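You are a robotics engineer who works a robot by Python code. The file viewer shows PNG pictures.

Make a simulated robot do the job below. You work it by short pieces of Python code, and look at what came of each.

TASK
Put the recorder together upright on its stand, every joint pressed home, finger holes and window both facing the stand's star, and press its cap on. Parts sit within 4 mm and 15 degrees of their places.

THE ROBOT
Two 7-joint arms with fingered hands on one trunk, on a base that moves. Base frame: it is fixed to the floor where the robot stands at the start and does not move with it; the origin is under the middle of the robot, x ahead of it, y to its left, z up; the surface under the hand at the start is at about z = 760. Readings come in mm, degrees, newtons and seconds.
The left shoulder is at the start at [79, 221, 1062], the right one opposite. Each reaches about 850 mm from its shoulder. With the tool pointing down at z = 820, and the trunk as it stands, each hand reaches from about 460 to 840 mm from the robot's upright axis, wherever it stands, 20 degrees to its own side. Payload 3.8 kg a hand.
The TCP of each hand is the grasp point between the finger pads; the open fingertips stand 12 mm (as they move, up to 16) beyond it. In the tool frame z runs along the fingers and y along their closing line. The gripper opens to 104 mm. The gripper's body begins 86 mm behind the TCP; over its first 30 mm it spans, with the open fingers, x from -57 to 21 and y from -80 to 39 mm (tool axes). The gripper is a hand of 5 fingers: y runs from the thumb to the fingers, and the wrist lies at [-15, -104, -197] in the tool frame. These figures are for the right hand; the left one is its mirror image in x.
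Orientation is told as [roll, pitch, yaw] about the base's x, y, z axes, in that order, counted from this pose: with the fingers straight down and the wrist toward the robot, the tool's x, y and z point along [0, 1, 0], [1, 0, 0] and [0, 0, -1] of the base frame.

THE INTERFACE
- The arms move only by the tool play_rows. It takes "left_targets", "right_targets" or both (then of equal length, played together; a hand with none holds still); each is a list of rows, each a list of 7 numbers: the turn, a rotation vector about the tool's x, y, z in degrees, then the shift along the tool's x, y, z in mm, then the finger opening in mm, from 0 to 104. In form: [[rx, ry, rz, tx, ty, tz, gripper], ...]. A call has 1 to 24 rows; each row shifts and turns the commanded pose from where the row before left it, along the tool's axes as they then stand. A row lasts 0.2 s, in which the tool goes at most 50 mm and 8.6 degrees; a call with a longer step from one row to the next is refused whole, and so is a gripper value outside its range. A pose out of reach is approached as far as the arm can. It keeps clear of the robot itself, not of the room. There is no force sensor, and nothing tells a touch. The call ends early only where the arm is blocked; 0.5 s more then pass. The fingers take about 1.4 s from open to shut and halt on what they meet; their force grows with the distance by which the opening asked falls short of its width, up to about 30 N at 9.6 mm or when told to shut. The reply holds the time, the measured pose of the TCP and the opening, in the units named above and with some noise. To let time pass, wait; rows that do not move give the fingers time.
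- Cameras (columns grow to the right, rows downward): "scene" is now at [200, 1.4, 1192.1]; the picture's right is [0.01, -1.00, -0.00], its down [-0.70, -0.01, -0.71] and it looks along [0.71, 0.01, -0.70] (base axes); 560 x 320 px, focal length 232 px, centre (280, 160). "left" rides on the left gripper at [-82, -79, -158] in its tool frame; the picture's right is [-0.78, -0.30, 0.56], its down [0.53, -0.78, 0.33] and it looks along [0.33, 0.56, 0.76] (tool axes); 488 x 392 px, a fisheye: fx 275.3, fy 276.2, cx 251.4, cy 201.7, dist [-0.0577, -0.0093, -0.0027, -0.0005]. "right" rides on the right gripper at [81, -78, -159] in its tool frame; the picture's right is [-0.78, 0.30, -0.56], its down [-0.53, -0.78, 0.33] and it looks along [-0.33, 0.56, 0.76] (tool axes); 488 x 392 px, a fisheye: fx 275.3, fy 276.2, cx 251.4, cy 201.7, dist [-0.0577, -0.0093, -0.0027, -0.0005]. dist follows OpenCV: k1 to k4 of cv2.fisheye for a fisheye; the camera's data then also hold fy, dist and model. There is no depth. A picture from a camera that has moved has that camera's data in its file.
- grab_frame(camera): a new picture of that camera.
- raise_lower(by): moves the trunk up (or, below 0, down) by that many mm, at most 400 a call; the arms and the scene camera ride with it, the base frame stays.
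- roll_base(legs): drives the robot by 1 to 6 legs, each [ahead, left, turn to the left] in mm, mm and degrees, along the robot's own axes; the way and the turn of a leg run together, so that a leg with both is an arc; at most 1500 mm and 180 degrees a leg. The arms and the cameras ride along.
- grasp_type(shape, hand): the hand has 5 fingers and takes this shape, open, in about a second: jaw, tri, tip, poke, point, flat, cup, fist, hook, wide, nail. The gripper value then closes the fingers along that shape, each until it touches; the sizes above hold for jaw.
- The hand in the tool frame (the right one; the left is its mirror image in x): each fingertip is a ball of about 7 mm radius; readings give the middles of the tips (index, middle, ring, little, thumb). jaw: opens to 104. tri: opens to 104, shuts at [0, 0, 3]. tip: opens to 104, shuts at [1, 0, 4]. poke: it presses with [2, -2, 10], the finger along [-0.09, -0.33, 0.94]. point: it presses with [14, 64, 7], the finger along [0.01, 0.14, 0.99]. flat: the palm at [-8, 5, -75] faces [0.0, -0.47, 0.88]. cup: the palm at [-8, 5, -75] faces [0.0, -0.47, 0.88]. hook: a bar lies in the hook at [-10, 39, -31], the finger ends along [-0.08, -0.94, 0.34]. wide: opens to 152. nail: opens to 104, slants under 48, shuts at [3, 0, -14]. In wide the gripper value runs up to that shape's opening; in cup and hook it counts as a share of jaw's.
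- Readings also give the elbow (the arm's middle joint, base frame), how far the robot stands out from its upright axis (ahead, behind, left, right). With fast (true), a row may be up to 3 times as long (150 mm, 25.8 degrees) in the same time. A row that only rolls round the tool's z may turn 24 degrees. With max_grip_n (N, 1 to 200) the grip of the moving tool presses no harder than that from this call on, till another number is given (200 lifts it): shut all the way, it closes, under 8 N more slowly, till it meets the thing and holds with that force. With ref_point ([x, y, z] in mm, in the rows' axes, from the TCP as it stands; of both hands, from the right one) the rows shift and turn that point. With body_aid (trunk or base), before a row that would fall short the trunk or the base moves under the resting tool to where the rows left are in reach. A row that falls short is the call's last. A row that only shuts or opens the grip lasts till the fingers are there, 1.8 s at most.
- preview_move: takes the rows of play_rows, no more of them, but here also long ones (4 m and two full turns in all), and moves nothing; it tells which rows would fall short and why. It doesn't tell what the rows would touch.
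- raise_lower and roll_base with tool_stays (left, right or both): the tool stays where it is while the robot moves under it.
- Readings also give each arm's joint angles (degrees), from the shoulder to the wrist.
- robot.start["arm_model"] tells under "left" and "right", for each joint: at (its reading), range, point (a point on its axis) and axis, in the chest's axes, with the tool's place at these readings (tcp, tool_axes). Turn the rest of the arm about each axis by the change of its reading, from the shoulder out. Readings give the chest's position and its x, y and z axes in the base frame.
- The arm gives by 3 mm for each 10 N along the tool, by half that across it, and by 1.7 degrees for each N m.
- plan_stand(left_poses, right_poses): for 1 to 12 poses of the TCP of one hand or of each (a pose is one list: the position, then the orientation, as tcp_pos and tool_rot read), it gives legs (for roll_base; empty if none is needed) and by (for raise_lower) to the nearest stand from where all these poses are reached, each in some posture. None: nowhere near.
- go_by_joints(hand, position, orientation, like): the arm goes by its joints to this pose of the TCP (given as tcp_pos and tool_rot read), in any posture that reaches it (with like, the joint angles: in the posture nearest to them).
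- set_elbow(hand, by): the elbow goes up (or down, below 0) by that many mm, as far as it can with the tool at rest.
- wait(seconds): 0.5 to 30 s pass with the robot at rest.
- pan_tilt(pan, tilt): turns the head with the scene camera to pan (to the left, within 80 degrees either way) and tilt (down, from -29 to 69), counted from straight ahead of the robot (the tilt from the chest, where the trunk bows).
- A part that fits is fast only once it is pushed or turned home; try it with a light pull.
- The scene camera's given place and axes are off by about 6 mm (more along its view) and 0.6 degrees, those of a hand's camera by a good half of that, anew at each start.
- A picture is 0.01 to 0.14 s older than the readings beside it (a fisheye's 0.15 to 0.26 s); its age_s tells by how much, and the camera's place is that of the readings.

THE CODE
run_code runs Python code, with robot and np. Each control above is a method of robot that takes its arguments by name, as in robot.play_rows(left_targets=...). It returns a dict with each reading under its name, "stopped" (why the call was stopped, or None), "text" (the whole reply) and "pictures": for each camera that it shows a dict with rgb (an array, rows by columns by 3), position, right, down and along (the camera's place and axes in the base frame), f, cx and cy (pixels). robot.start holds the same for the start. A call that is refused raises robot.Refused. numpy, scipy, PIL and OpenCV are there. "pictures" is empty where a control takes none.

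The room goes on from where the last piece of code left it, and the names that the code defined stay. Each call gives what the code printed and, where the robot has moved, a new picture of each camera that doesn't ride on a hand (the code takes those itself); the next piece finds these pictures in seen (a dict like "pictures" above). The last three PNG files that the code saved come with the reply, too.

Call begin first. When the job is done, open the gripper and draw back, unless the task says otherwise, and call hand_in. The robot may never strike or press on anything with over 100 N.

Request:
begin()

```text
The code runs in /workdir/runs/start0.
time_s: 0.0
left_tcp_pos: [454.3, 238.8, 991.3]
left_tool_rot: [0.0, 0.0, 0.1]
left_grip_width: 103.7
left_shape: jaw
left_fingertips: [[-5.6, 58.7, 2.8], [10.8, 58.3, 3.3], [27.8, 60.5, -0.4], [42.8, 56.4, -19.3], [0.5, -59.3, 1.7]]
left_joint angles: [58.0, 50.1, -10.7, 133.6, 58.3, -115.0, 42.7]
left_elbow: [233.0, 440.7, 942.7]
right_tcp_pos: [471.4, -157.1, 1067.5]
right_tool_rot: [0.0, -0.1, -0.1]
right_grip_width: 103.7
right_shape: jaw
right_fingertips: [[6.5, 57.7, 3.6], [-10.6, 59.3, 4.4], [-28.2, 58.8, -0.3], [-42.3, 57.4, -18.2], [0.0, -58.3, 2.3]]
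right_joint angles: [95.6, 45.2, -41.6, 121.7, 68.7, -115.2, 58.4]
right_elbow: [300.0, -413.9, 1051.5]
trunk travel left (down, up): [-150.0, 306.0]
robot x, y, heading: [1.7, 0.2, -0.2]
stands out: [548.0, 316.0, 521.0, 491.0]
chest position: [41.0, -0.0, 1071.1]
chest axes: [[0.97, 0.0, -0.243], [0.0, 1.0, 0.0], [0.243, 0.0, 0.97]]
head pan, tilt: [0.9, 30.6]
at 0 s; pictures: scene
```

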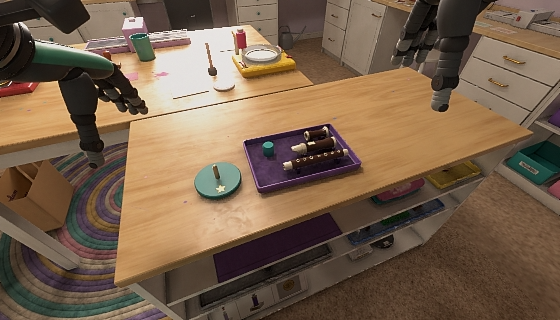

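```python
from PIL import Image
import cv2, json
print(robot.start.keys())
print(robot.start['arm_model'])
def sv(p,name,sc=2,crop=None):
    im=Image.fromarray(p['rgb'])
    if crop: im=im.crop(crop)
    im=im.resize((int(im.width*sc),int(im.height*sc)),Image.LANCZOS); im.save(name)
r=robot.grab_frame(camera='scene'); print(r['text'])
p=r['pictures']['scene']; print({k:v for k,v in p.items() if k!='rgb'})
sv(p,'a.png',6,(180,105,380,215))
for c in ['left','right']:
    r=robot.grab_frame(camera=c); p=r['pictures'][c]; sv(p,c+'.png',2); print({k:v for k,v in p.items() if k!='rgb'})
```

```text
dict_keys(['stopped', 'text', 'time_s', 'left_tcp_pos', 'left_tool_rot', 'left_grip_width', 'left_shape', 'left_fingertips', 'left_joint angles', 'left_elbow', 'right_tcp_pos', 'right_tool_rot', 'right_grip_width', 'right_shape', 'right_fingertips', 'right_joint angles', 'right_elbow', 'trunk travel left (down, up)', 'robot x, y, heading', 'stands out', 'chest position', 'chest axes', 'head pan, tilt', 'pictures', 'arm_model'])
{'left': {'at': [57.98, 50.11, -10.67, 133.58, 58.27, -115.0, 42.72], 'range': [[-66.0, 170.0], [-23.0, 147.0], [-147.0, 147.0], [2.0, 144.0], [-164.0, 164.0], [-115.0, 115.0], [-172.0, 172.0]], 'point': [[39.6, 152.1, 0.2], [39.6, 221.1, 0.2], [87.3, 288.3, -29.6], [217.4, 441.6, -76.6], [251.5, 391.1, 13.8], [271.6, 254.0, 188.5], [314.3, 254.0, 153.9]], 'axis': [[0.0, -1.0, 0.0], [0.53, 0.0, 0.848], [-0.5438, -0.7673, 0.3399], [0.5413, -0.6302, -0.5566], [-0.0897, 0.615, -0.7834], [-0.4264, -0.7346, -0.5278], [-0.7779, -0.0001, 0.6284]], 'slides': [False, False, False, False, False, False, False], 'tcp': [420.8, 239.0, 22.6], 'tool_axes': [[0.0, 1.0, 0.0001], [0.97, 0.0, 0.243], [0.243, 0.0001, -0.97]]}, 'right': {'at': [95.63, 45.15, -41.65, 121.68, 68.74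, -115.17, 58.42], 'range': [[-66.0, 170.0], [-23.0, 147.0], [-147.0, 147.0], [2.0, 144.0], [-164.0, 164.0], [-115.0, 115.0], [-172.0, 172.0]], 'point': [[39.6, -152.1, 0.2], [39.6, -221.1, 0.2], [101.1, -283.2, 6.3], [256.3, -414.3, 43.8], [276.7, -343.9, 124.6], [269.6, -172.0, 266.4], [312.3, -172.0, 231.8]], 'axis': [[0.0, -1.0, 0.0], [0.0984, 0.0, -0.9952], [0.7018, -0.709, 0.0694], [-0.5926, -0.527, 0.6092], [-0.032, 0.7711, 0.6359], [0.5352, -0.5241, 0.6625], [0.7776, -0.0007, -0.6287]], 'slides': [False, False, False, False, False, False, False], 'tcp': [418.8, -157.1, 100.4], 'tool_axes': [[0.0009, 1.0, 0.0], [0.9701, -0.0009, 0.2427], [0.2427, -0.0002, -0.9701]]}}
taken
{'position': array([ 200. ,    1.4, 1192.1]), 'right': array([ 0.0149, -0.9999, -0.0037]), 'down': array([-0.7034, -0.0078, -0.7107]), 'along': array([ 0.7106,  0.0132, -0.7034]), 'f': 232.1, 'cx': 280.0, 'cy': 160.0, 'age_s': 0.098}
{'position': array([ 374.7,  156.4, 1147.7]), 'right': array([-0.2966, -0.7754, -0.5575]), 'down': array([-0.7769,  0.5354, -0.3314]), 'along': array([ 0.5555,  0.3348, -0.7612]), 'f': 275.3, 'cx': 251.4, 'cy': 201.7, 'fy': 276.2, 'dist': array([-0.0577, -0.0093, -0.0027, -0.0005]), 'model': 'fisheye', 'age_s': 0.205}
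{'position': array([ 394.8,  -76.1, 1224.8]), 'right': array([ 0.2969, -0.7754,  0.5573]), 'down': array([-0.7768, -0.5355, -0.3313]), 'along': array([ 0.5554, -0.3346, -0.7613]), 'f': 275.3, 'cx': 251.4, 'cy': 201.7, 'fy': 276.2, 'dist': array([-0.0577, -0.0093, -0.0027, -0.0005]), 'model': 'fisheye', 'age_s': 0.185}
at 0 s; pictures: a.png, left.png, right.png
```

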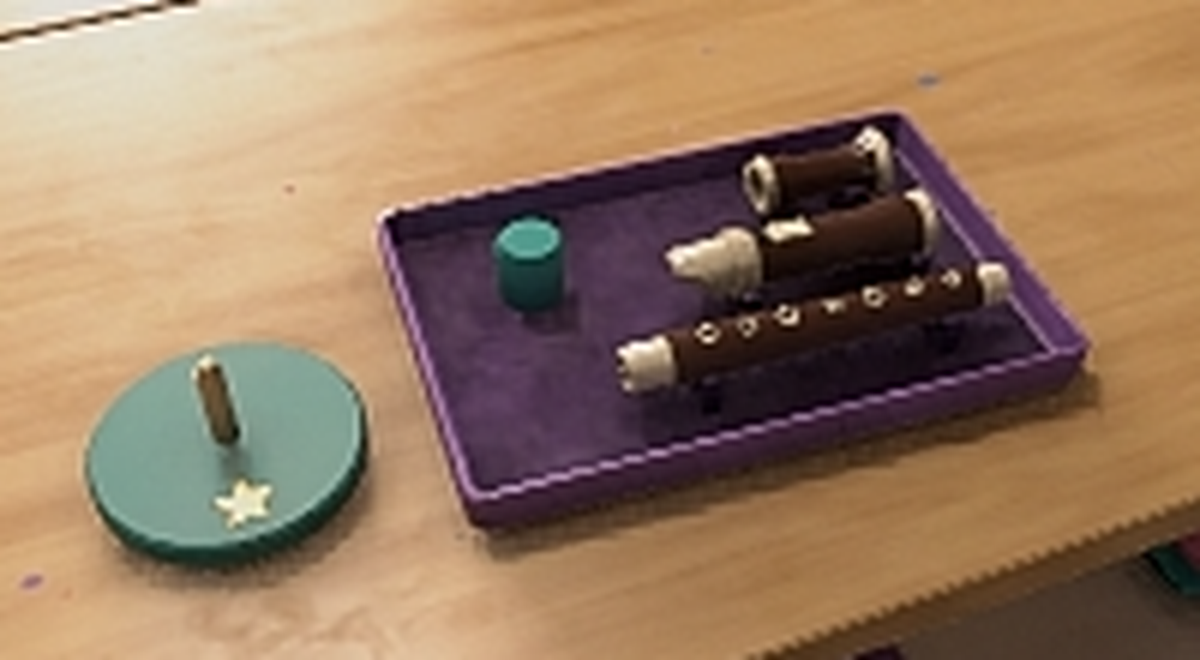

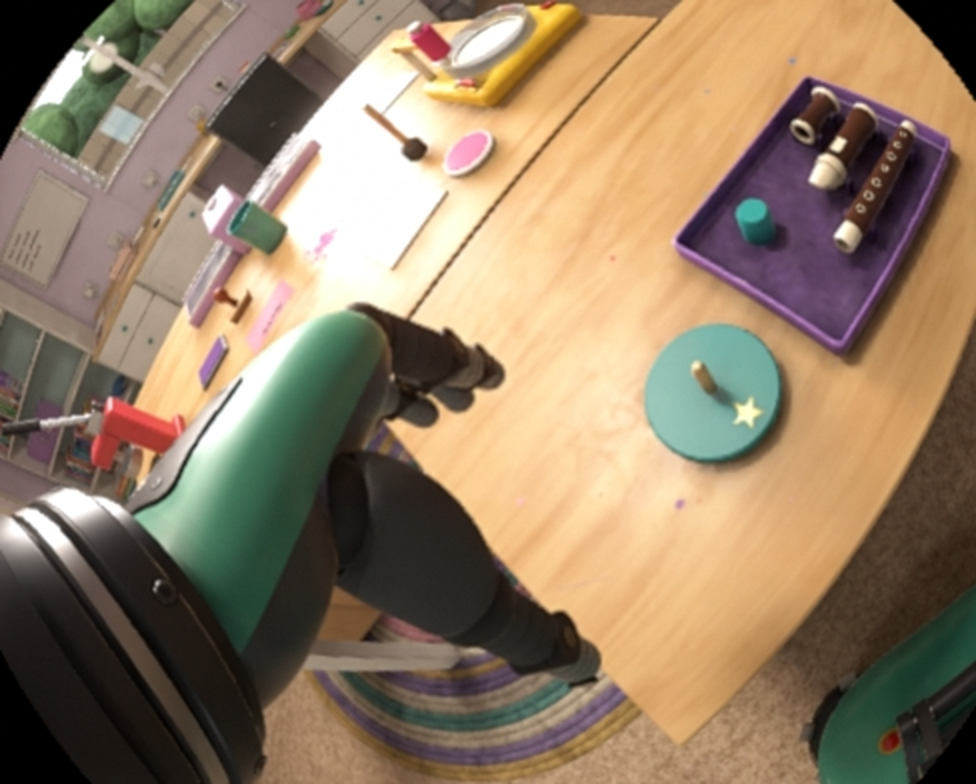

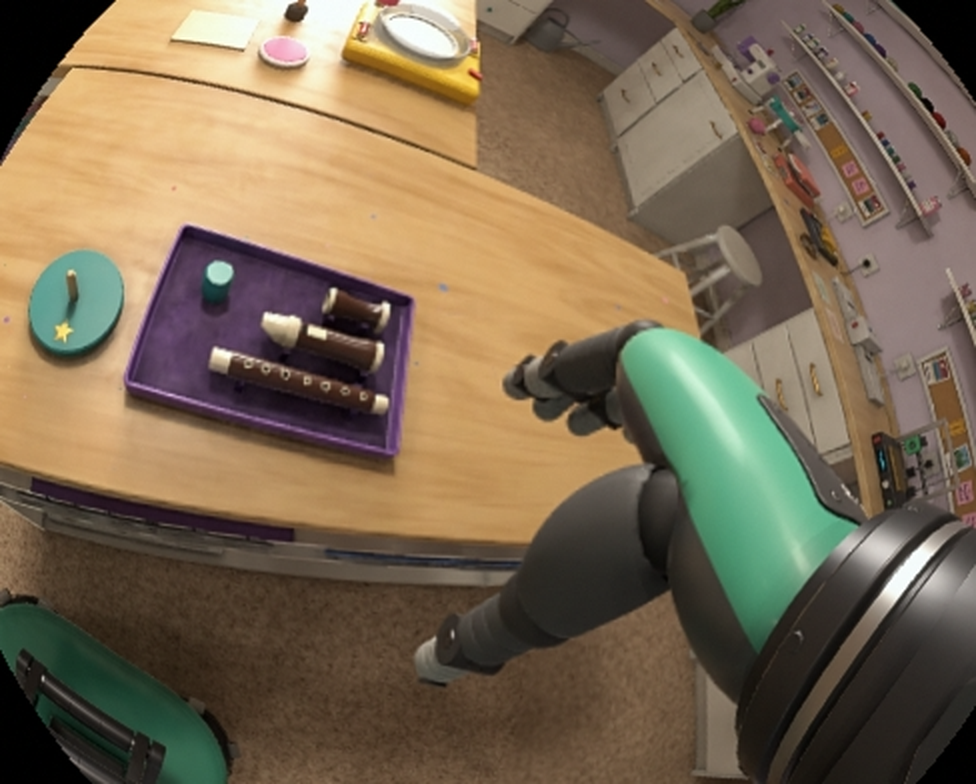

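```python
from scipy.spatial.transform import Rotation as Rot
np.set_printoptions(precision=1,suppress=True,linewidth=160)
R0=np.array([[0,1,0],[1,0,0],[0,0,-1.]]).T
def rpy2R(r): return Rot.from_euler('xyz',r,degrees=True).as_matrix()@R0
def R2rpy(R): return Rot.from_matrix(R@R0.T).as_euler('xyz',degrees=True)
def ray(p,u,v):
    x=(u-p['cx'])/p['f']; y=(v-p['cy'])/p.get('fy',p['f'])
    if 'dist' in p:
        td=np.hypot(x,y); k=p['dist']; t=td
        for _ in range(20):
            t=td/(1+k[0]*t**2+k[1]*t**4+k[2]*t**6+k[3]*t**8)
        d=np.array([np.sin(t)*x/max(td,1e-9),np.sin(t)*y/max(td,1e-9),np.cos(t)])
    else: d=np.array([x,y,1.])
    w=d[0]*p['right']+d[1]*p['down']+d[2]*p['along']
    return w/np.linalg.norm(w)
def proj(p,P):
    P=np.asarray(P,float); d=P-p['position']
    x=d@p['right'];y=d@p['down'];z=d@p['along']
    if 'dist' in p:
        r=np.hypot(x,y); t=np.arctan2(r,z);k=p['dist']
        td=t*(1+k[0]*t**2+k[1]*t**4+k[2]*t**6+k[3]*t**8)
        return np.stack([p['cx']+p['f']*td*x/np.maximum(r,1e-9),p['cy']+p['fy']*td*y/np.maximum(r,1e-9)],-1)
    return np.stack([p['cx']+p['f']*x/z,p['cy']+p['f']*y/z],-1)
def onz(p,u,v,z):
    d=ray(p,u,v); return p['position']+d*(z-p['position'][2])/d[2]
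def tri(obs):
    A=np.zeros((3,3));b=np.zeros(3)
    for p,u,v in obs:
        d=ray(p,u,v);M=np.eye(3)-np.outer(d,d);A+=M;b+=M@p['position']
    X=np.linalg.solve(A,b)
    return X,[float(np.round(np.linalg.norm(proj(p,X)-[u,v]),1)) for p,u,v in obs]
def grab(c): return robot.grab_frame(camera=c)['pictures'][c]
S0=grab('scene');L0=grab('left');Rr0=grab('right')
def s6(u,v): return (S0,180+u/6-.5,105+v/6-.5)
def l2(u,v): return (L0,u/2-.5,v/2-.5)
def r2(u,v): return (Rr0,u/2-.5,v/2-.5)
print('star',tri([s6(243,503),l2(747,411),r2(63,332)]))
print('pegtop',tri([s6(207,363),l2(697,366),r2(71,273)]))
print('pegbase',tri([s6(228,440),l2(711,389),r2(73,297)]))
print('captop',tri([s6(530,238),l2(752,211),r2(218,272)]))
print('body L end',tri([s6(628,369),l2(845,243),r2(213,360)]))
print('body R end',tri([s6(1003,281),l2(909,126),r2(386,405)]))
print('head tip',tri([s6(671,261),l2(818,183),r2(264,321)]))
print('foot L',tri([s6(758,184),l2(801,131),r2(329,302)]))
print('tray corners',tri([s6(381,217),l2(676,243),r2(185,227)]),tri([s6(477,498),l2(843,349),r2(126,383)]),tri([s6(1085,348),l2(950,142),r2(396,455)]),tri([s6(897,112),l2(808,79),r2(414,298)]))
for uv in [(114,286),(124,121),(533,133),(409,68)]: print(onz(S0,*uv,760))
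```

```text
star (array([519.9, 142.5, 778.7]), [1.9, 2.3, 2.5])
pegtop (array([552.2, 155.7, 819.3]), [2.3, 3.2, 2.2])
pegbase (array([550.8, 156.4, 779. ]), [2.0, 2.7, 1.6])
captop (array([649.7,  43.6, 797.8]), [2.0, 2.2, 1.5])
body L end (array([580.8,  -0.9, 789.2]), [1.8, 2.0, 1.8])
body R end (array([ 639.1, -159.2,  786.1]), [1.6, 1.5, 0.5])
head tip (array([634.7, -19.5, 799. ]), [1.6, 1.7, 1.8])
foot L (array([700.1, -59.3, 787.9]), [1.7, 1.5, 2.1])
tray corners (array([678.8, 111.3, 783.3]), [2.0, 2.2, 2.3]) (array([517.9,  55.5, 783.3]), [2.6, 4.1, 1.7]) (array([ 603.7, -188.5,  780.5]), [1.6, 2.0, 0.5]) (array([ 767.4, -132.1,  779.8]), [1.8, 2.0, 0.4])
[326.5 289.4 760. ]
[808.4 511.6 760. ]
[ 759.3 -742.7  760. ]
[1217.4 -548.7  760. ]
at 0 s; pictures: none, as the robot has not moved
```

```python
last=dict(robot.start)
CMD={h:[np.array(last[h+'_tcp_pos'],float),rpy2R(last[h+'_tool_rot'])] for h in ('left','right')}
GR={'left':104.,'right':104.}
def meas(h,r=None):
    r=r or last
    return np.array(r[h+'_tcp_pos'],float),rpy2R(r[h+'_tool_rot'])
def mkrows(p,R,p1,R1,g,step=40,astep=7.5,nmin=1):
    rv=Rot.from_matrix(R.T@R1).as_rotvec(degrees=True)
    n=int(max(nmin,np.ceil(np.linalg.norm(p1-p)/step),np.ceil(np.linalg.norm(rv)/astep)))
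    rows=[];Rc=R.copy();dR=Rot.from_rotvec(rv/n,degrees=True).as_matrix()
    for i in range(n):
        t=Rc.T@((p1-p)/n); rows.append([*map(float,rv/n),*map(float,t),float(g)]); Rc=Rc@dR
    return rows
def rep(h):
    p,R=meas(h)
    print(h,'pos',p,'rpy',np.array(last[h+'_tool_rot']),'err',p-CMD[h][0],'aerr',Rot.from_matrix(R@CMD[h][1].T).as_rotvec(degrees=True),'w',last[h+'_grip_width'],'q',np.array(last[h+'_joint angles']),'stop',last['stopped'])
def sync(h): CMD[h]=list(meas(h))
def move(h,p1=None,R1=None,g=None,step=40,astep=7.5,nmin=1,quiet=False,**kw):
    global last
    p,R=CMD[h]
    p1=p if p1 is None else np.array(p1,float); R1=R if R1 is None else R1
    if g is not None: GR[h]=g
    rows=mkrows(p,R,p1,R1,GR[h],step,astep,nmin)
    for i in range(0,len(rows),24):
        last=robot.play_rows(**{h+'_targets':rows[i:i+24]},**kw)
        if last['stopped']:
            print('STOPPED',last['text']); sync(h); return False
    CMD[h]=[p1,R1]
    if not quiet: rep(h)
    return True
def prev(h,poses):
    p,R=CMD[h];rows=[]
    for p1,R1 in poses:
        p1=np.array(p1,float)
        rows+=mkrows(p,R,p1,R1,GR[h],1e4,1e3);p,R=p1,R1
    r=robot.preview_move(**{h+'_targets':rows}); print(r['text']); return r
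prev('right',[([620,-170,900],rpy2R([0,0,20])),([700,-130,880],rpy2R([0,0,20]))])
for i in range(3):
    r=robot.wait(seconds=0.5); print(r['right_tcp_pos'],r['right_tool_rot'],r['robot x, y, heading'],r['right_grip_width'])
```

```text
every row is in reach
right fingertips at the last pose, as now bent (base frame): [[752.0, -104.0, 876.0], [759.0, -120.0, 875.0], [765.0, -136.0, 879.0], [768.0, -151.0, 898.0], [644.0, -150.0, 877.0]]
[471.4, -157.2, 1067.6] [0.0, -0.1, -0.2] [1.7, 0.2, -0.2] 103.7
[471.4, -157.2, 1067.5] [0.0, -0.1, -0.2] [1.7, 0.2, -0.2] 103.7
[471.4, -157.2, 1067.5] [0.0, -0.1, -0.1] [1.7, 0.2, -0.2] 103.7
at 2 s; pictures: scene
```

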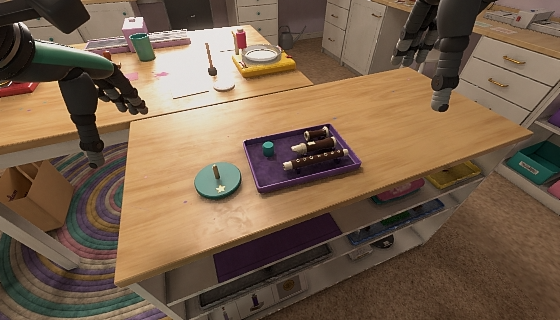

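```python
move('right',[620,-170,920],rpy2R([0,0,20]))
move('right',[700,-150,880],rpy2R([0,0,20]))
robot.wait(seconds=0.5)
A1=grab('right'); sv(A1,'a.png',2.5)
print(last['text'])
```

```text
right pos [ 619.2 -172.2  919.7] rpy [-0.1  0.3 19.9] err [-0.8 -2.2 -0.3] aerr [-0.2  0.2 -0.1] w 103.6 q [ 83.8  46.8 -54.9  98.3  63.4 -78.   23.9] stop None
right pos [ 699.6 -150.8  882.2] rpy [ 0.   0.3 20. ] err [-0.4 -0.8  2.2] aerr [-0.1  0.3 -0. ] w 103.6 q [ 85.8  32.6 -57.6  74.8  59.3 -71.   14.9] stop None
time_s: 4.3
left_tcp_pos: [454.7, 238.8, 991.1]
left_tool_rot: [0.0, 0.0, 0.1]
left_grip_width: 103.7
left_shape: jaw
left_fingertips: [[-5.6, 58.7, 2.8], [10.8, 58.3, 3.3], [27.8, 60.5, -0.4], [42.8, 56.4, -19.3], [0.5, -59.3, 1.7]]
left_joint angles: [57.8, 50.1, -10.7, 133.6, 58.1, -114.9, 42.7]
left_elbow: [233.9, 443.2, 945.5]
right_tcp_pos: [699.6, -150.8, 882.2]
right_tool_rot: [0.0, 0.3, 20.0]
right_grip_width: 103.6
right_shape: jaw
right_fingertips: [[6.5, 57.7, 3.6], [-10.6, 59.3, 4.4], [-28.2, 58.8, -0.3], [-42.3, 57.4, -18.2], [0.0, -58.3, 2.3]]
right_joint angles: [85.8, 32.6, -57.6, 74.8, 59.3, -71.0, 14.9]
right_elbow: [330.6, -358.8, 998.9]
right joints allow a turn about the tool's z of: [100.0, -60.0]
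trunk travel left (down, up): [-150.0, 306.0]
robot x, y, heading: [1.7, 0.2, -0.2]
stands out: [778.0, 316.0, 521.0, 437.0]
chest position: [40.5, 0.7, 1071.8]
chest axes: [[0.9702, -0.0001, -0.2423], [0.0001, 1.0, -0.0002], [0.2423, 0.0001, 0.9702]]
head pan, tilt: [0.9, 30.6]
at 5 s; pictures: scene, a.png
```

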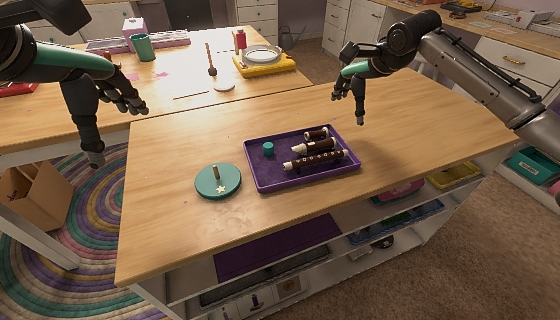

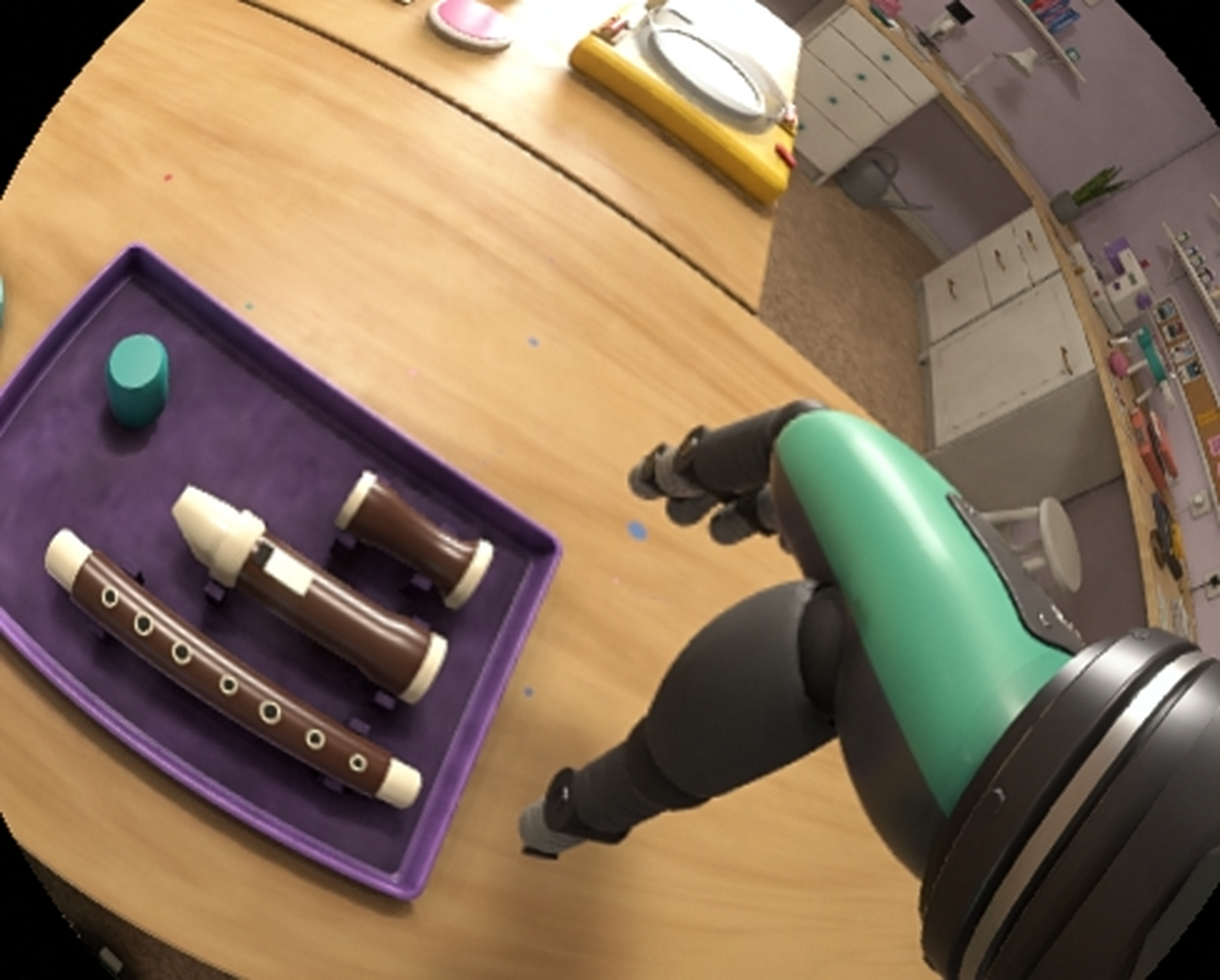

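```python
def shot(c,w=0.6):
    global last
    if w: last=robot.wait(seconds=w)
    p=dict(grab(c))
    if c in('left','right'):
        p['tp'],p['tR']=meas(c)
    p['cam']=c
    return p
V=[]
V.append(shot('right'))
for pos,rpy in [([640,-240,880],[0,0,55]),([640,-20,890],[0,0,-15]),([600,-120,880],[0,10,25])]:
    if move('right',pos,rpy2R(rpy)):
        V.append(shot('right'))
for i in (1,2,3): sv(V[i],f'v{i}.png',2)
```

```text
right pos [ 639.4 -240.2  879.2] rpy [ 0.1  0.  55.4] err [-0.6 -0.2 -0.8] aerr [0.1 0.1 0.4] w 103.6 q [ 79.2  45.9 -47.7  75.7  87.8 -77.1 -34.8] stop None
right pos [640.1 -20.1 889.6] rpy [  0.    0.1 -15. ] err [ 0.1 -0.1 -0.4] aerr [0.  0.1 0. ] w 103.6 q [ 88.6  15.3 -65.5  83.3  35.9 -96.4  69.1] stop None
right pos [ 597.5 -120.1  881.5] rpy [ 0.1 10.  25.4] err [-2.5 -0.1  1.5] aerr [0.1 0.  0.4] w 103.6 q [ 83.2  37.2 -57.1  93.6  63.5 -85.3  21.9] stop None
at 13 s; pictures: scene, v1.png, v2.png, v3.png
```

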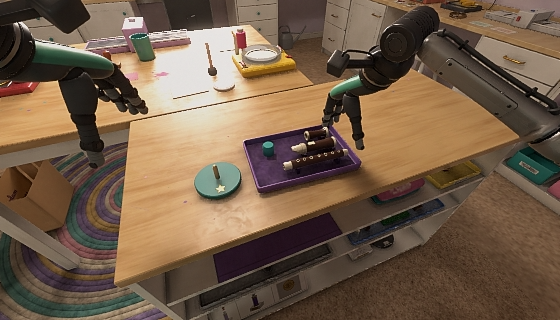

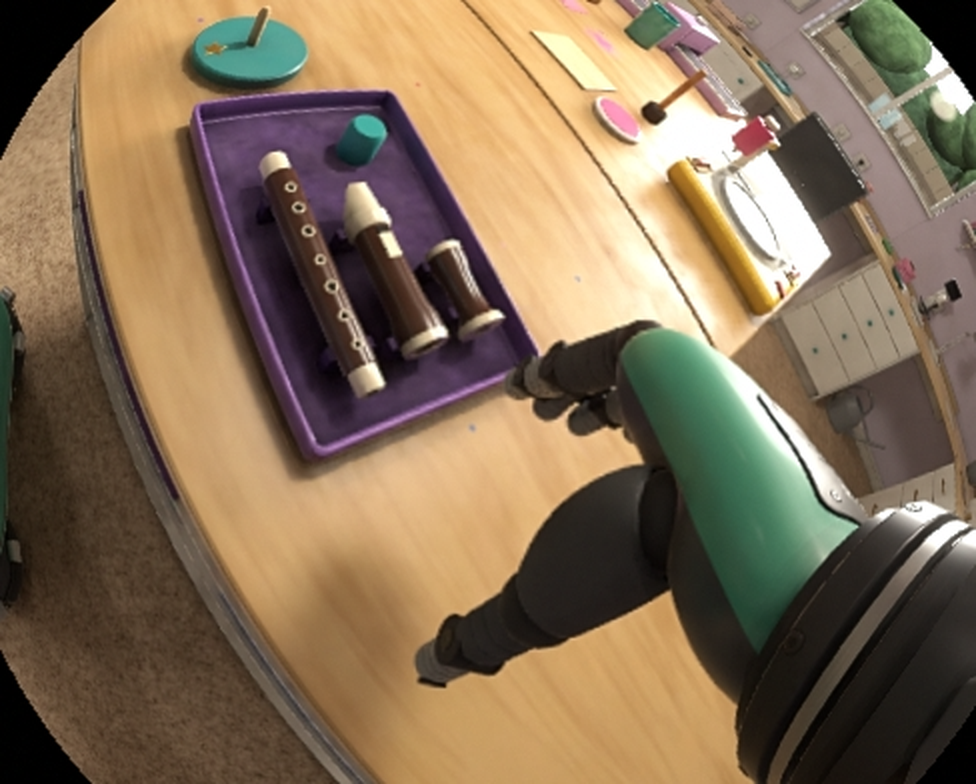

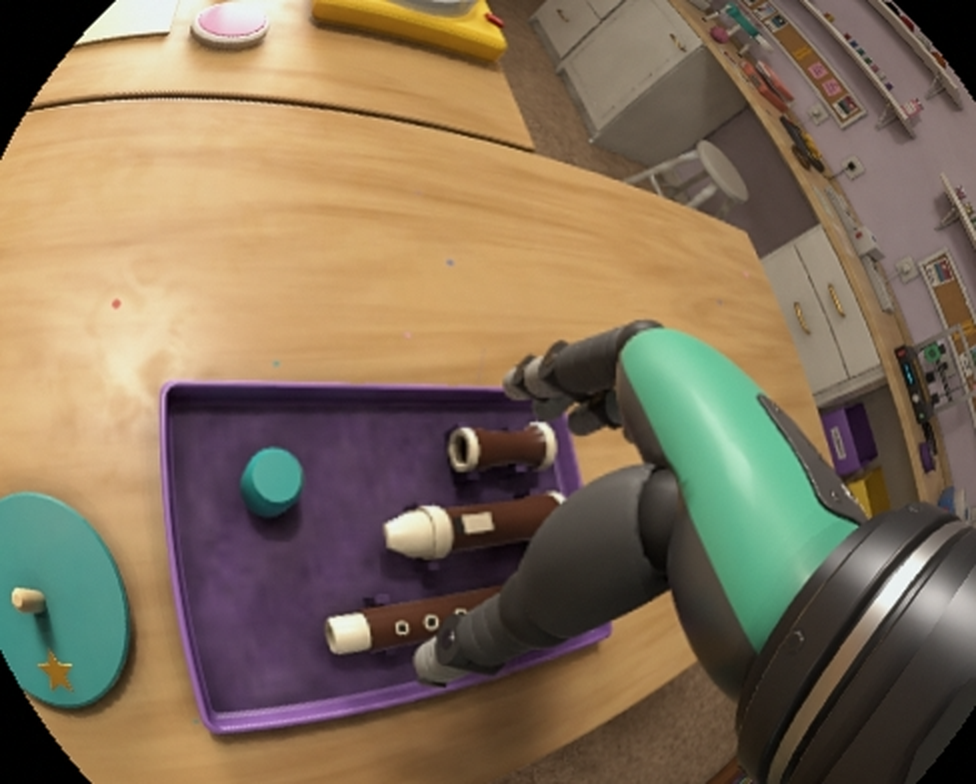

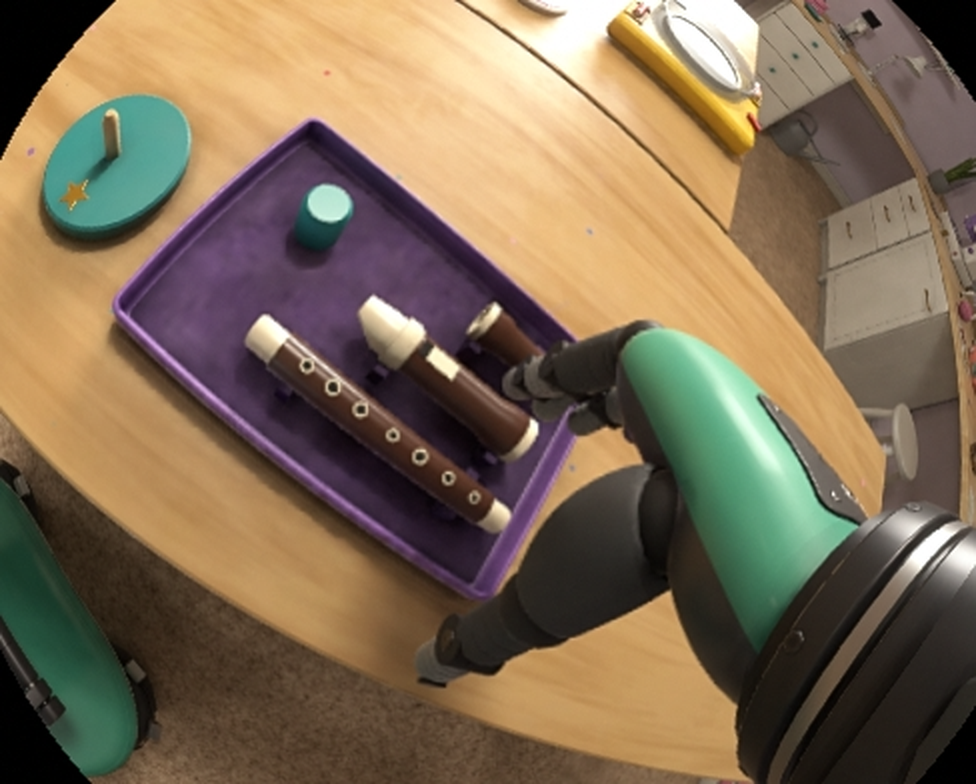

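```python
for pos,rpy in [([600,90,890],[0,0,25]),([560,150,890],[0,-15,45]),([660,-120,900],[0,-10,60]),([720,-270,860],[0,0,0])]:
    R=rpy2R(rpy)
    if len(V)==7: R=Rot.from_euler('z',85,degrees=True).as_matrix()@rpy2R([0,-15,0])
    if move('right',pos,R):
        V.append(shot('right'))
for i in (4,5,7): sv(V[i],f'v{i}.png',2)
```

```text
right pos [598.1  89.2 887.6] rpy [-0.2  0.3 25.2] err [-1.9 -0.8 -2.4] aerr [-0.3  0.2  0.2] w 103.6 q [ 88.   10.2 -66.   84.   47.1 -80.4  40.1] stop None
right pos [559.8 148.2 887.5] rpy [ -0.5 -14.9  45.3] err [-0.2 -1.8 -2.5] aerr [-0.4 -0.3  0.2] w 103.6 q [ 82.   14.2 -67.9  96.2  43.3 -62.3  31.9] stop None
right pos [ 658.2 -119.4  899.2] rpy [  0.2 -10.   60.2] err [-1.8  0.6 -0.8] aerr [0.1 0.2 0.2] w 103.6 q [ 82.   36.8 -52.   76.1  90.1 -67.3 -31.8] stop None
right pos [ 698.4 -225.4  872.5] rpy [  0.5 -13.8  77.6] err [-21.6  44.6  12.5] aerr [-1.1  0.7 -7.3] w 103.6 q [ 97.7  18.5 -47.4  11.1  99.8 -89.3 -87.3] stop None
at 21 s; pictures: scene, v4.png, v5.png, v7.png
```

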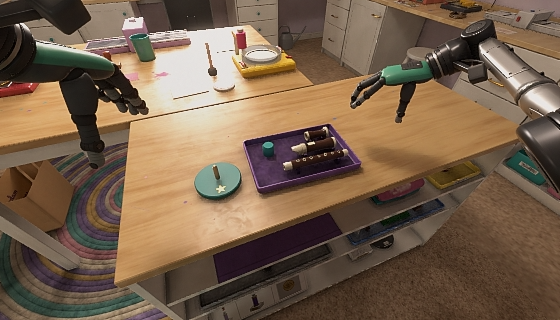

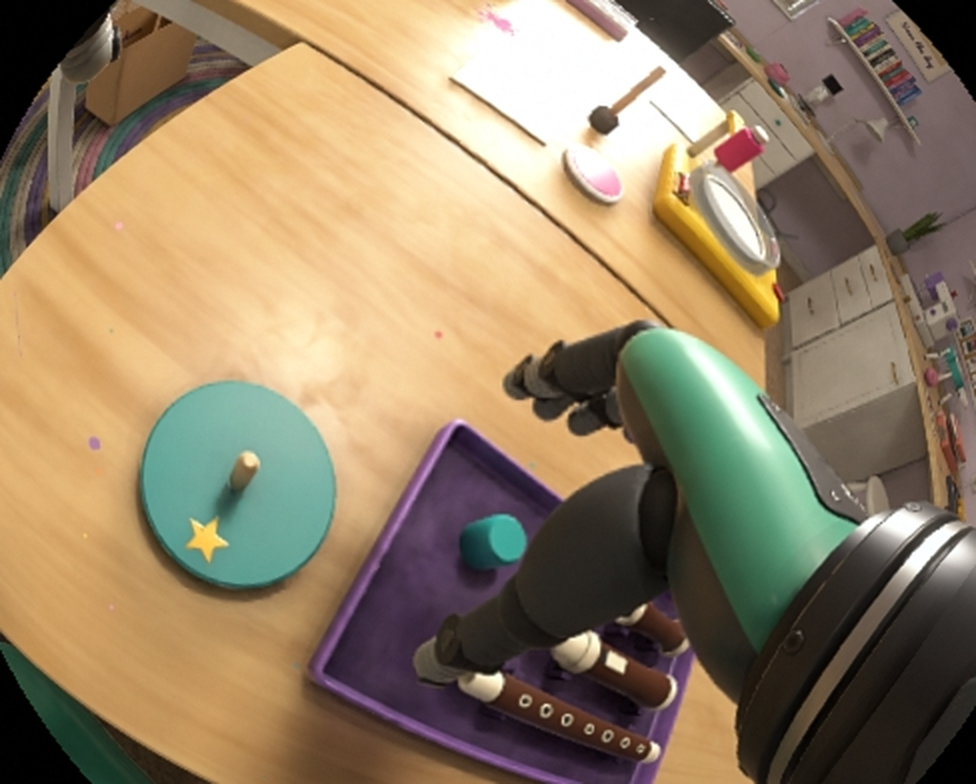

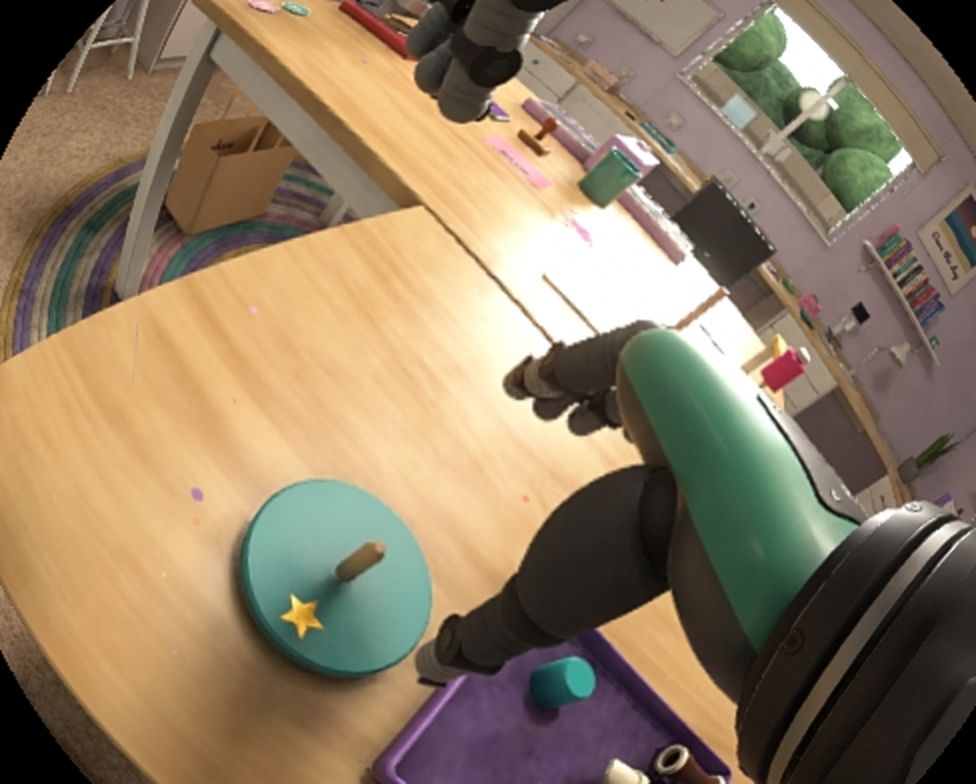

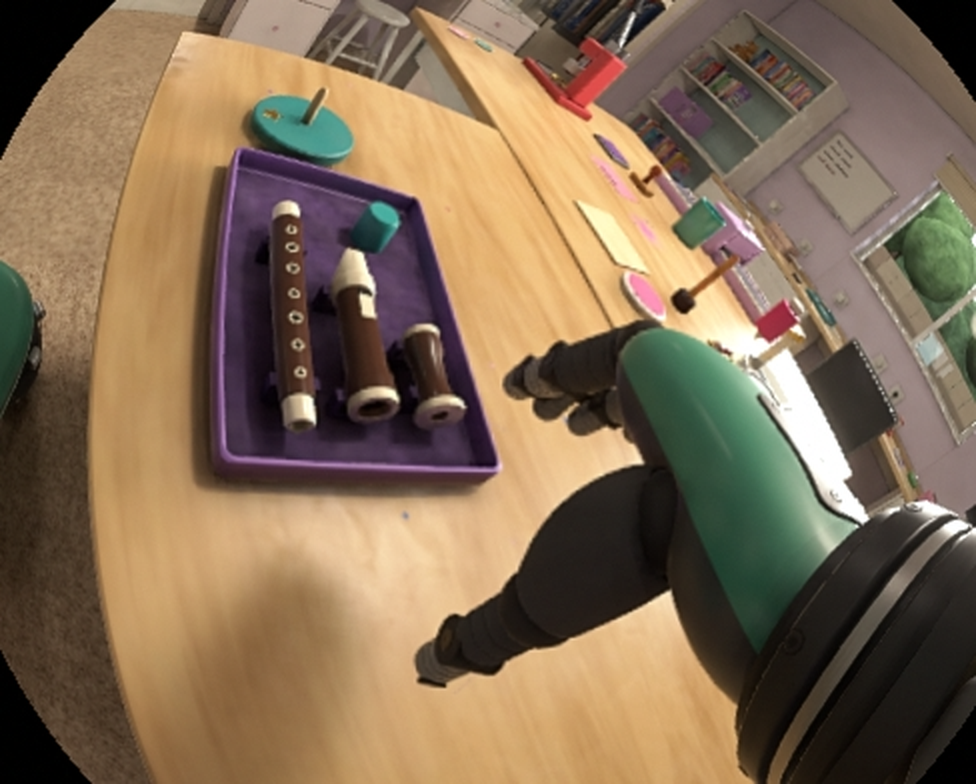

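```python
sync('right')
print(last['text'])
sv(V[7],'a.png',8,(125,150,255,230))
sv(V[0],'b.png',6,(0,120,230,340))
sv(V[2],'c.png',7,(110,200,300,340))
```

```text
time_s: 21.2
left_tcp_pos: [454.5, 238.7, 991.1]
left_tool_rot: [0.0, 0.0, 0.1]
left_grip_width: 103.7
left_shape: jaw
left_fingertips: [[-5.6, 58.7, 2.8], [10.8, 58.3, 3.3], [27.8, 60.5, -0.4], [42.8, 56.4, -19.3], [0.5, -59.3, 1.7]]
left_joint angles: [57.9, 50.1, -10.7, 133.5, 58.2, -114.9, 42.7]
left_elbow: [233.8, 441.4, 944.7]
right_tcp_pos: [698.8, -225.2, 872.7]
right_tool_rot: [0.5, -13.7, 77.5]
right_grip_width: 103.6
right_shape: jaw
right_fingertips: [[6.5, 57.7, 3.6], [-10.6, 59.3, 4.4], [-28.2, 58.8, -0.3], [-42.3, 57.4, -18.2], [0.0, -58.3, 2.3]]
right_joint angles: [97.8, 18.5, -47.5, 11.1, 99.7, -89.3, -87.1]
right_elbow: [361.4, -294.5, 1050.1]
trunk travel left (down, up): [-150.0, 306.0]
robot x, y, heading: [1.7, 0.2, -0.2]
stands out: [761.0, 316.0, 521.0, 430.0]
chest position: [39.9, 0.3, 1072.1]
chest axes: [[0.9701, 0.0, -0.2426], [0.0, 1.0, 0.0], [0.2426, 0.0, 0.9701]]
head pan, tilt: [0.9, 30.6]
at 21 s; pictures: a.png, b.png, c.png
```

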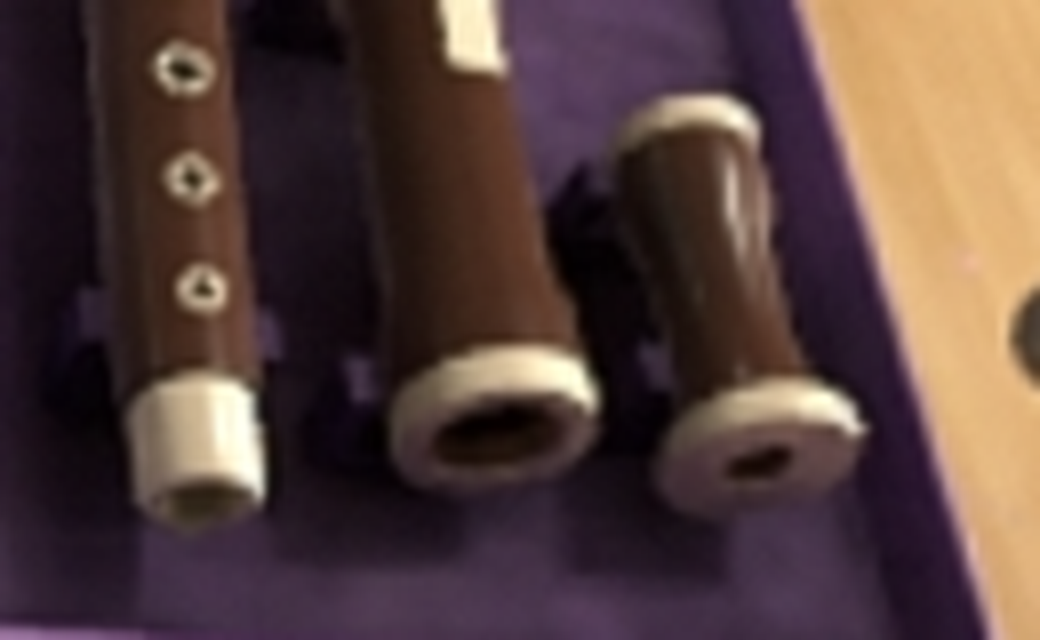

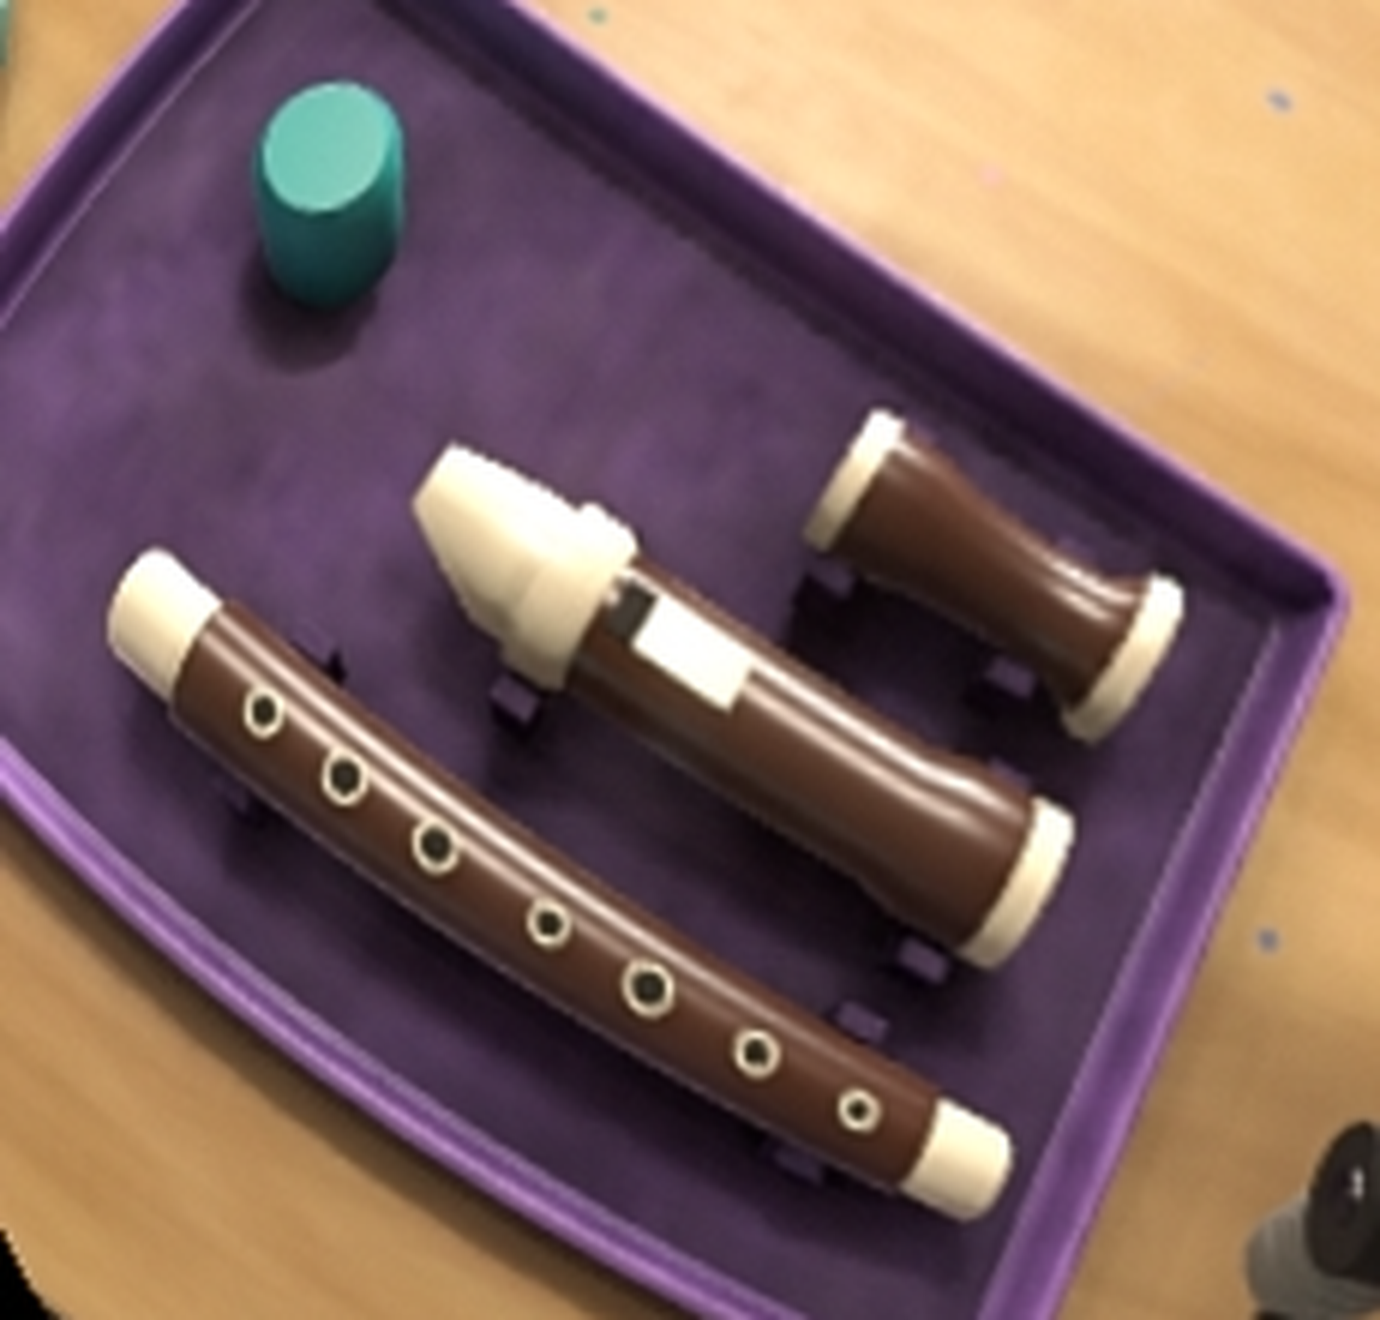

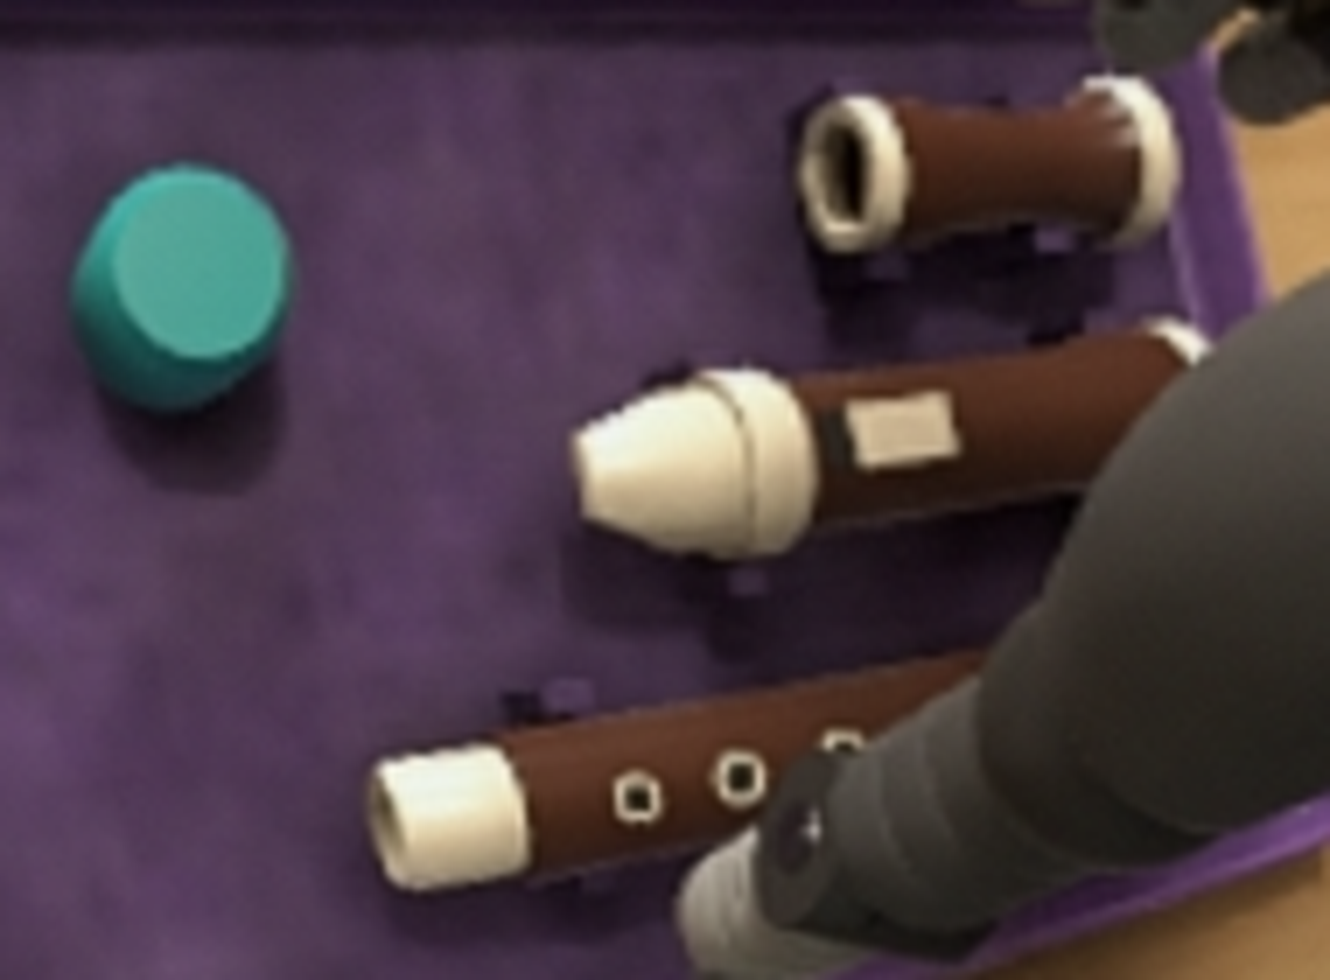

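```python
from scipy.optimize import least_squares
def c2(u,v,s=2,o=(0,0)): return np.array([o[0]+u/s-.5,o[1]+v/s-.5])
def refine(p,uv,kind,rad=None):
    im=p['rgb'].astype(float); uv=np.array(uv,float)
    rad=rad or {'dot':5,'hole':5,'star':14}[kind]
    yy,xx=np.mgrid[:im.shape[0],:im.shape[1]]
    for it in range(5):
        d=np.hypot(xx-uv[0],yy-uv[1]); m=d<=rad
        if kind=='dot':
            ring=(d>rad)&(d<rad+2); ch=im/im.sum(2,keepdims=True).clip(1)
            w=np.linalg.norm(ch-np.median(ch[ring],0),axis=2); w=np.clip(w-0.35*w[m].max(),0,None)*m
        elif kind=='star':
            w=np.clip((im[...,0]-im[...,2]+0),0,40)*m
        else:
            g=im[...,1]; w=np.clip(g-(0.45*g[m].max()),0,30)*m
        if w.sum()==0: return uv
        uv=np.array([(w*xx).sum(),(w*yy).sum()])/w.sum()
    return uv
raw={0:dict(red=c2(168,177,2.5),bs=c2(533,342,2.5),bl=c2(528,691,2.5),teal=c2(249,306,2.5),**{f'h{i}':c2(*q,6,(0,120)) for i,q in enumerate([(264,712),(345,777),(436,845),(549,923),(648,987),(757,1052),(858,1110)])}),
1:dict(bs=c2(577,279),bl=c2(472,428),red=c2(418,84),**{f'h{i}':c2(*q) for i,q in enumerate([(291,187),(299,208),(308,231),(320,260),(331,286),(344,315),(356,344)])}),
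2:dict(red=c2(116,303),bs=c2(450,263),teal=c2(276,363),star=c2(56,672),h0=c2(402,628),h1=c2(431,622)),
3:dict(red=c2(327,72),bs=c2(589,231),bl=c2(573,467),star=c2(75,194),pur=c2(31,151),**{f'h{i}':c2(*q) for i,q in enumerate([(307,366),(333,387),(361,409),(393,435),(419,456),(449,478),(474,497)])}),
4:dict(red=c2(438,334),pur=c2(95,443),pk2=c2(119,226),star=c2(206,539),**{f'h{i}':c2(*q) for i,q in enumerate([(525,701),(546,710),(567,719),(590,728),(608,736),(626,743),(641,748)])}),
5:dict(red=c2(526,498),pur=c2(197,494),pk2=c2(254,310),star=c2(302,615)),
7:dict(bl=c2(406,516),**{f'h{i}':c2(*q) for i,q in enumerate([(291,229),(292,247),(293,268),(294,294),(295,317),(298,344),(300,372)])})}
OBS=[]
for i,d in raw.items():
    for n,uv in d.items():
        k='hole' if n[0]=='h' else 'star' if n=='star' else 'dot'
        u2=refine(V[i],uv,k)
        if np.linalg.norm(u2-uv)>1.0: print('far',i,n,u2-uv); u2=uv if k=='hole' else u2
        OBS.append((V[i],n,u2))
CAL={'right':np.zeros(6),'left':np.zeros(6),'scene':np.zeros(6)}
def cal(p,c=None):
    c=CAL[p['cam']] if c is None else c
    M=np.array([p['right'],p['down'],p['along']]).T
    u,s,vt=np.linalg.svd(M);M=u@vt
    q=dict(p); q['position']=p['position']+M@c[:3]; M=M@Rot.from_rotvec(c[3:6],degrees=True).as_matrix()
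    q['right'],q['down'],q['along']=M.T
    return q
names=sorted({n for _,n,_ in OBS})
X0=np.array([tri([(p,*uv) for p,m,uv in OBS if m==n])[0] for n in names])
def res(x):
    X=x[6:].reshape(-1,3)
    return np.concatenate([proj(cal(p,x[:6]),X[names.index(n)])-uv for p,n,uv in OBS]+[x[:3]/30,x[3:6]/3])
s=least_squares(res,np.r_[np.zeros(6),X0.ravel()],loss='soft_l1',f_scale=0.4)
np.set_printoptions(precision=2)
print(s.x[:6],np.std(res(np.r_[np.zeros(6),X0.ravel()])),np.std(s.fun))
print(np.sqrt(np.diag(np.linalg.inv(s.jac.T@s.jac)))[:6]*np.std(s.fun))
CAL['right']=s.x[:6].copy(); PT=dict(zip(names,s.x[6:].reshape(-1,3)))
for n in names: print(n,PT[n])
```

```text
far 0 teal [-2.5  4. ]
far 0 h0 [ 1.4 -1.1]
far 0 h1 [ 1.  -0.9]
far 0 h2 [ 1.4 -1.6]
far 1 h3 [ 1.2 -0.1]
far 1 h4 [ 1.1 -0.2]
far 1 h5 [ 1.4 -0.4]
far 1 h6 [ 1.9 -1. ]
far 3 bl [-2.8 -1.6]
far 3 h0 [ 1.1 -2.3]
far 3 h1 [ 1.8 -2.7]
far 3 h2 [ 0.5 -0.9]
far 4 h6 [6.3 2. ]
[ 0.05 -1.69 -4.51  0.31  0.16  0.37] 0.770926770972284 0.4646358686055969
[1.19 0.87 0.73 0.14 0.18 0.06]
bl [ 720.95 -172.08  755.25]
bs [861.22 -40.02 756.59]
h0 [596.56 -29.43 793.82]
h1 [602.03 -45.33 793.72]
h2 [608.04 -62.32 793.31]
h3 [615.28 -81.87 792.69]
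h4 [620.92 -99.03 792.76]
h5 [ 627.21 -117.15  792.57]
h6 [ 633.16 -134.03  792.37]
pk2 [567.32 345.08 758.45]
pur [496.31 224.74 756.84]
red [730.2  170.99 757.32]
star [522.83 146.75 773.02]
teal [727.5   57.82 754.76]
at 21 s; pictures: none, as the robot has not moved
```

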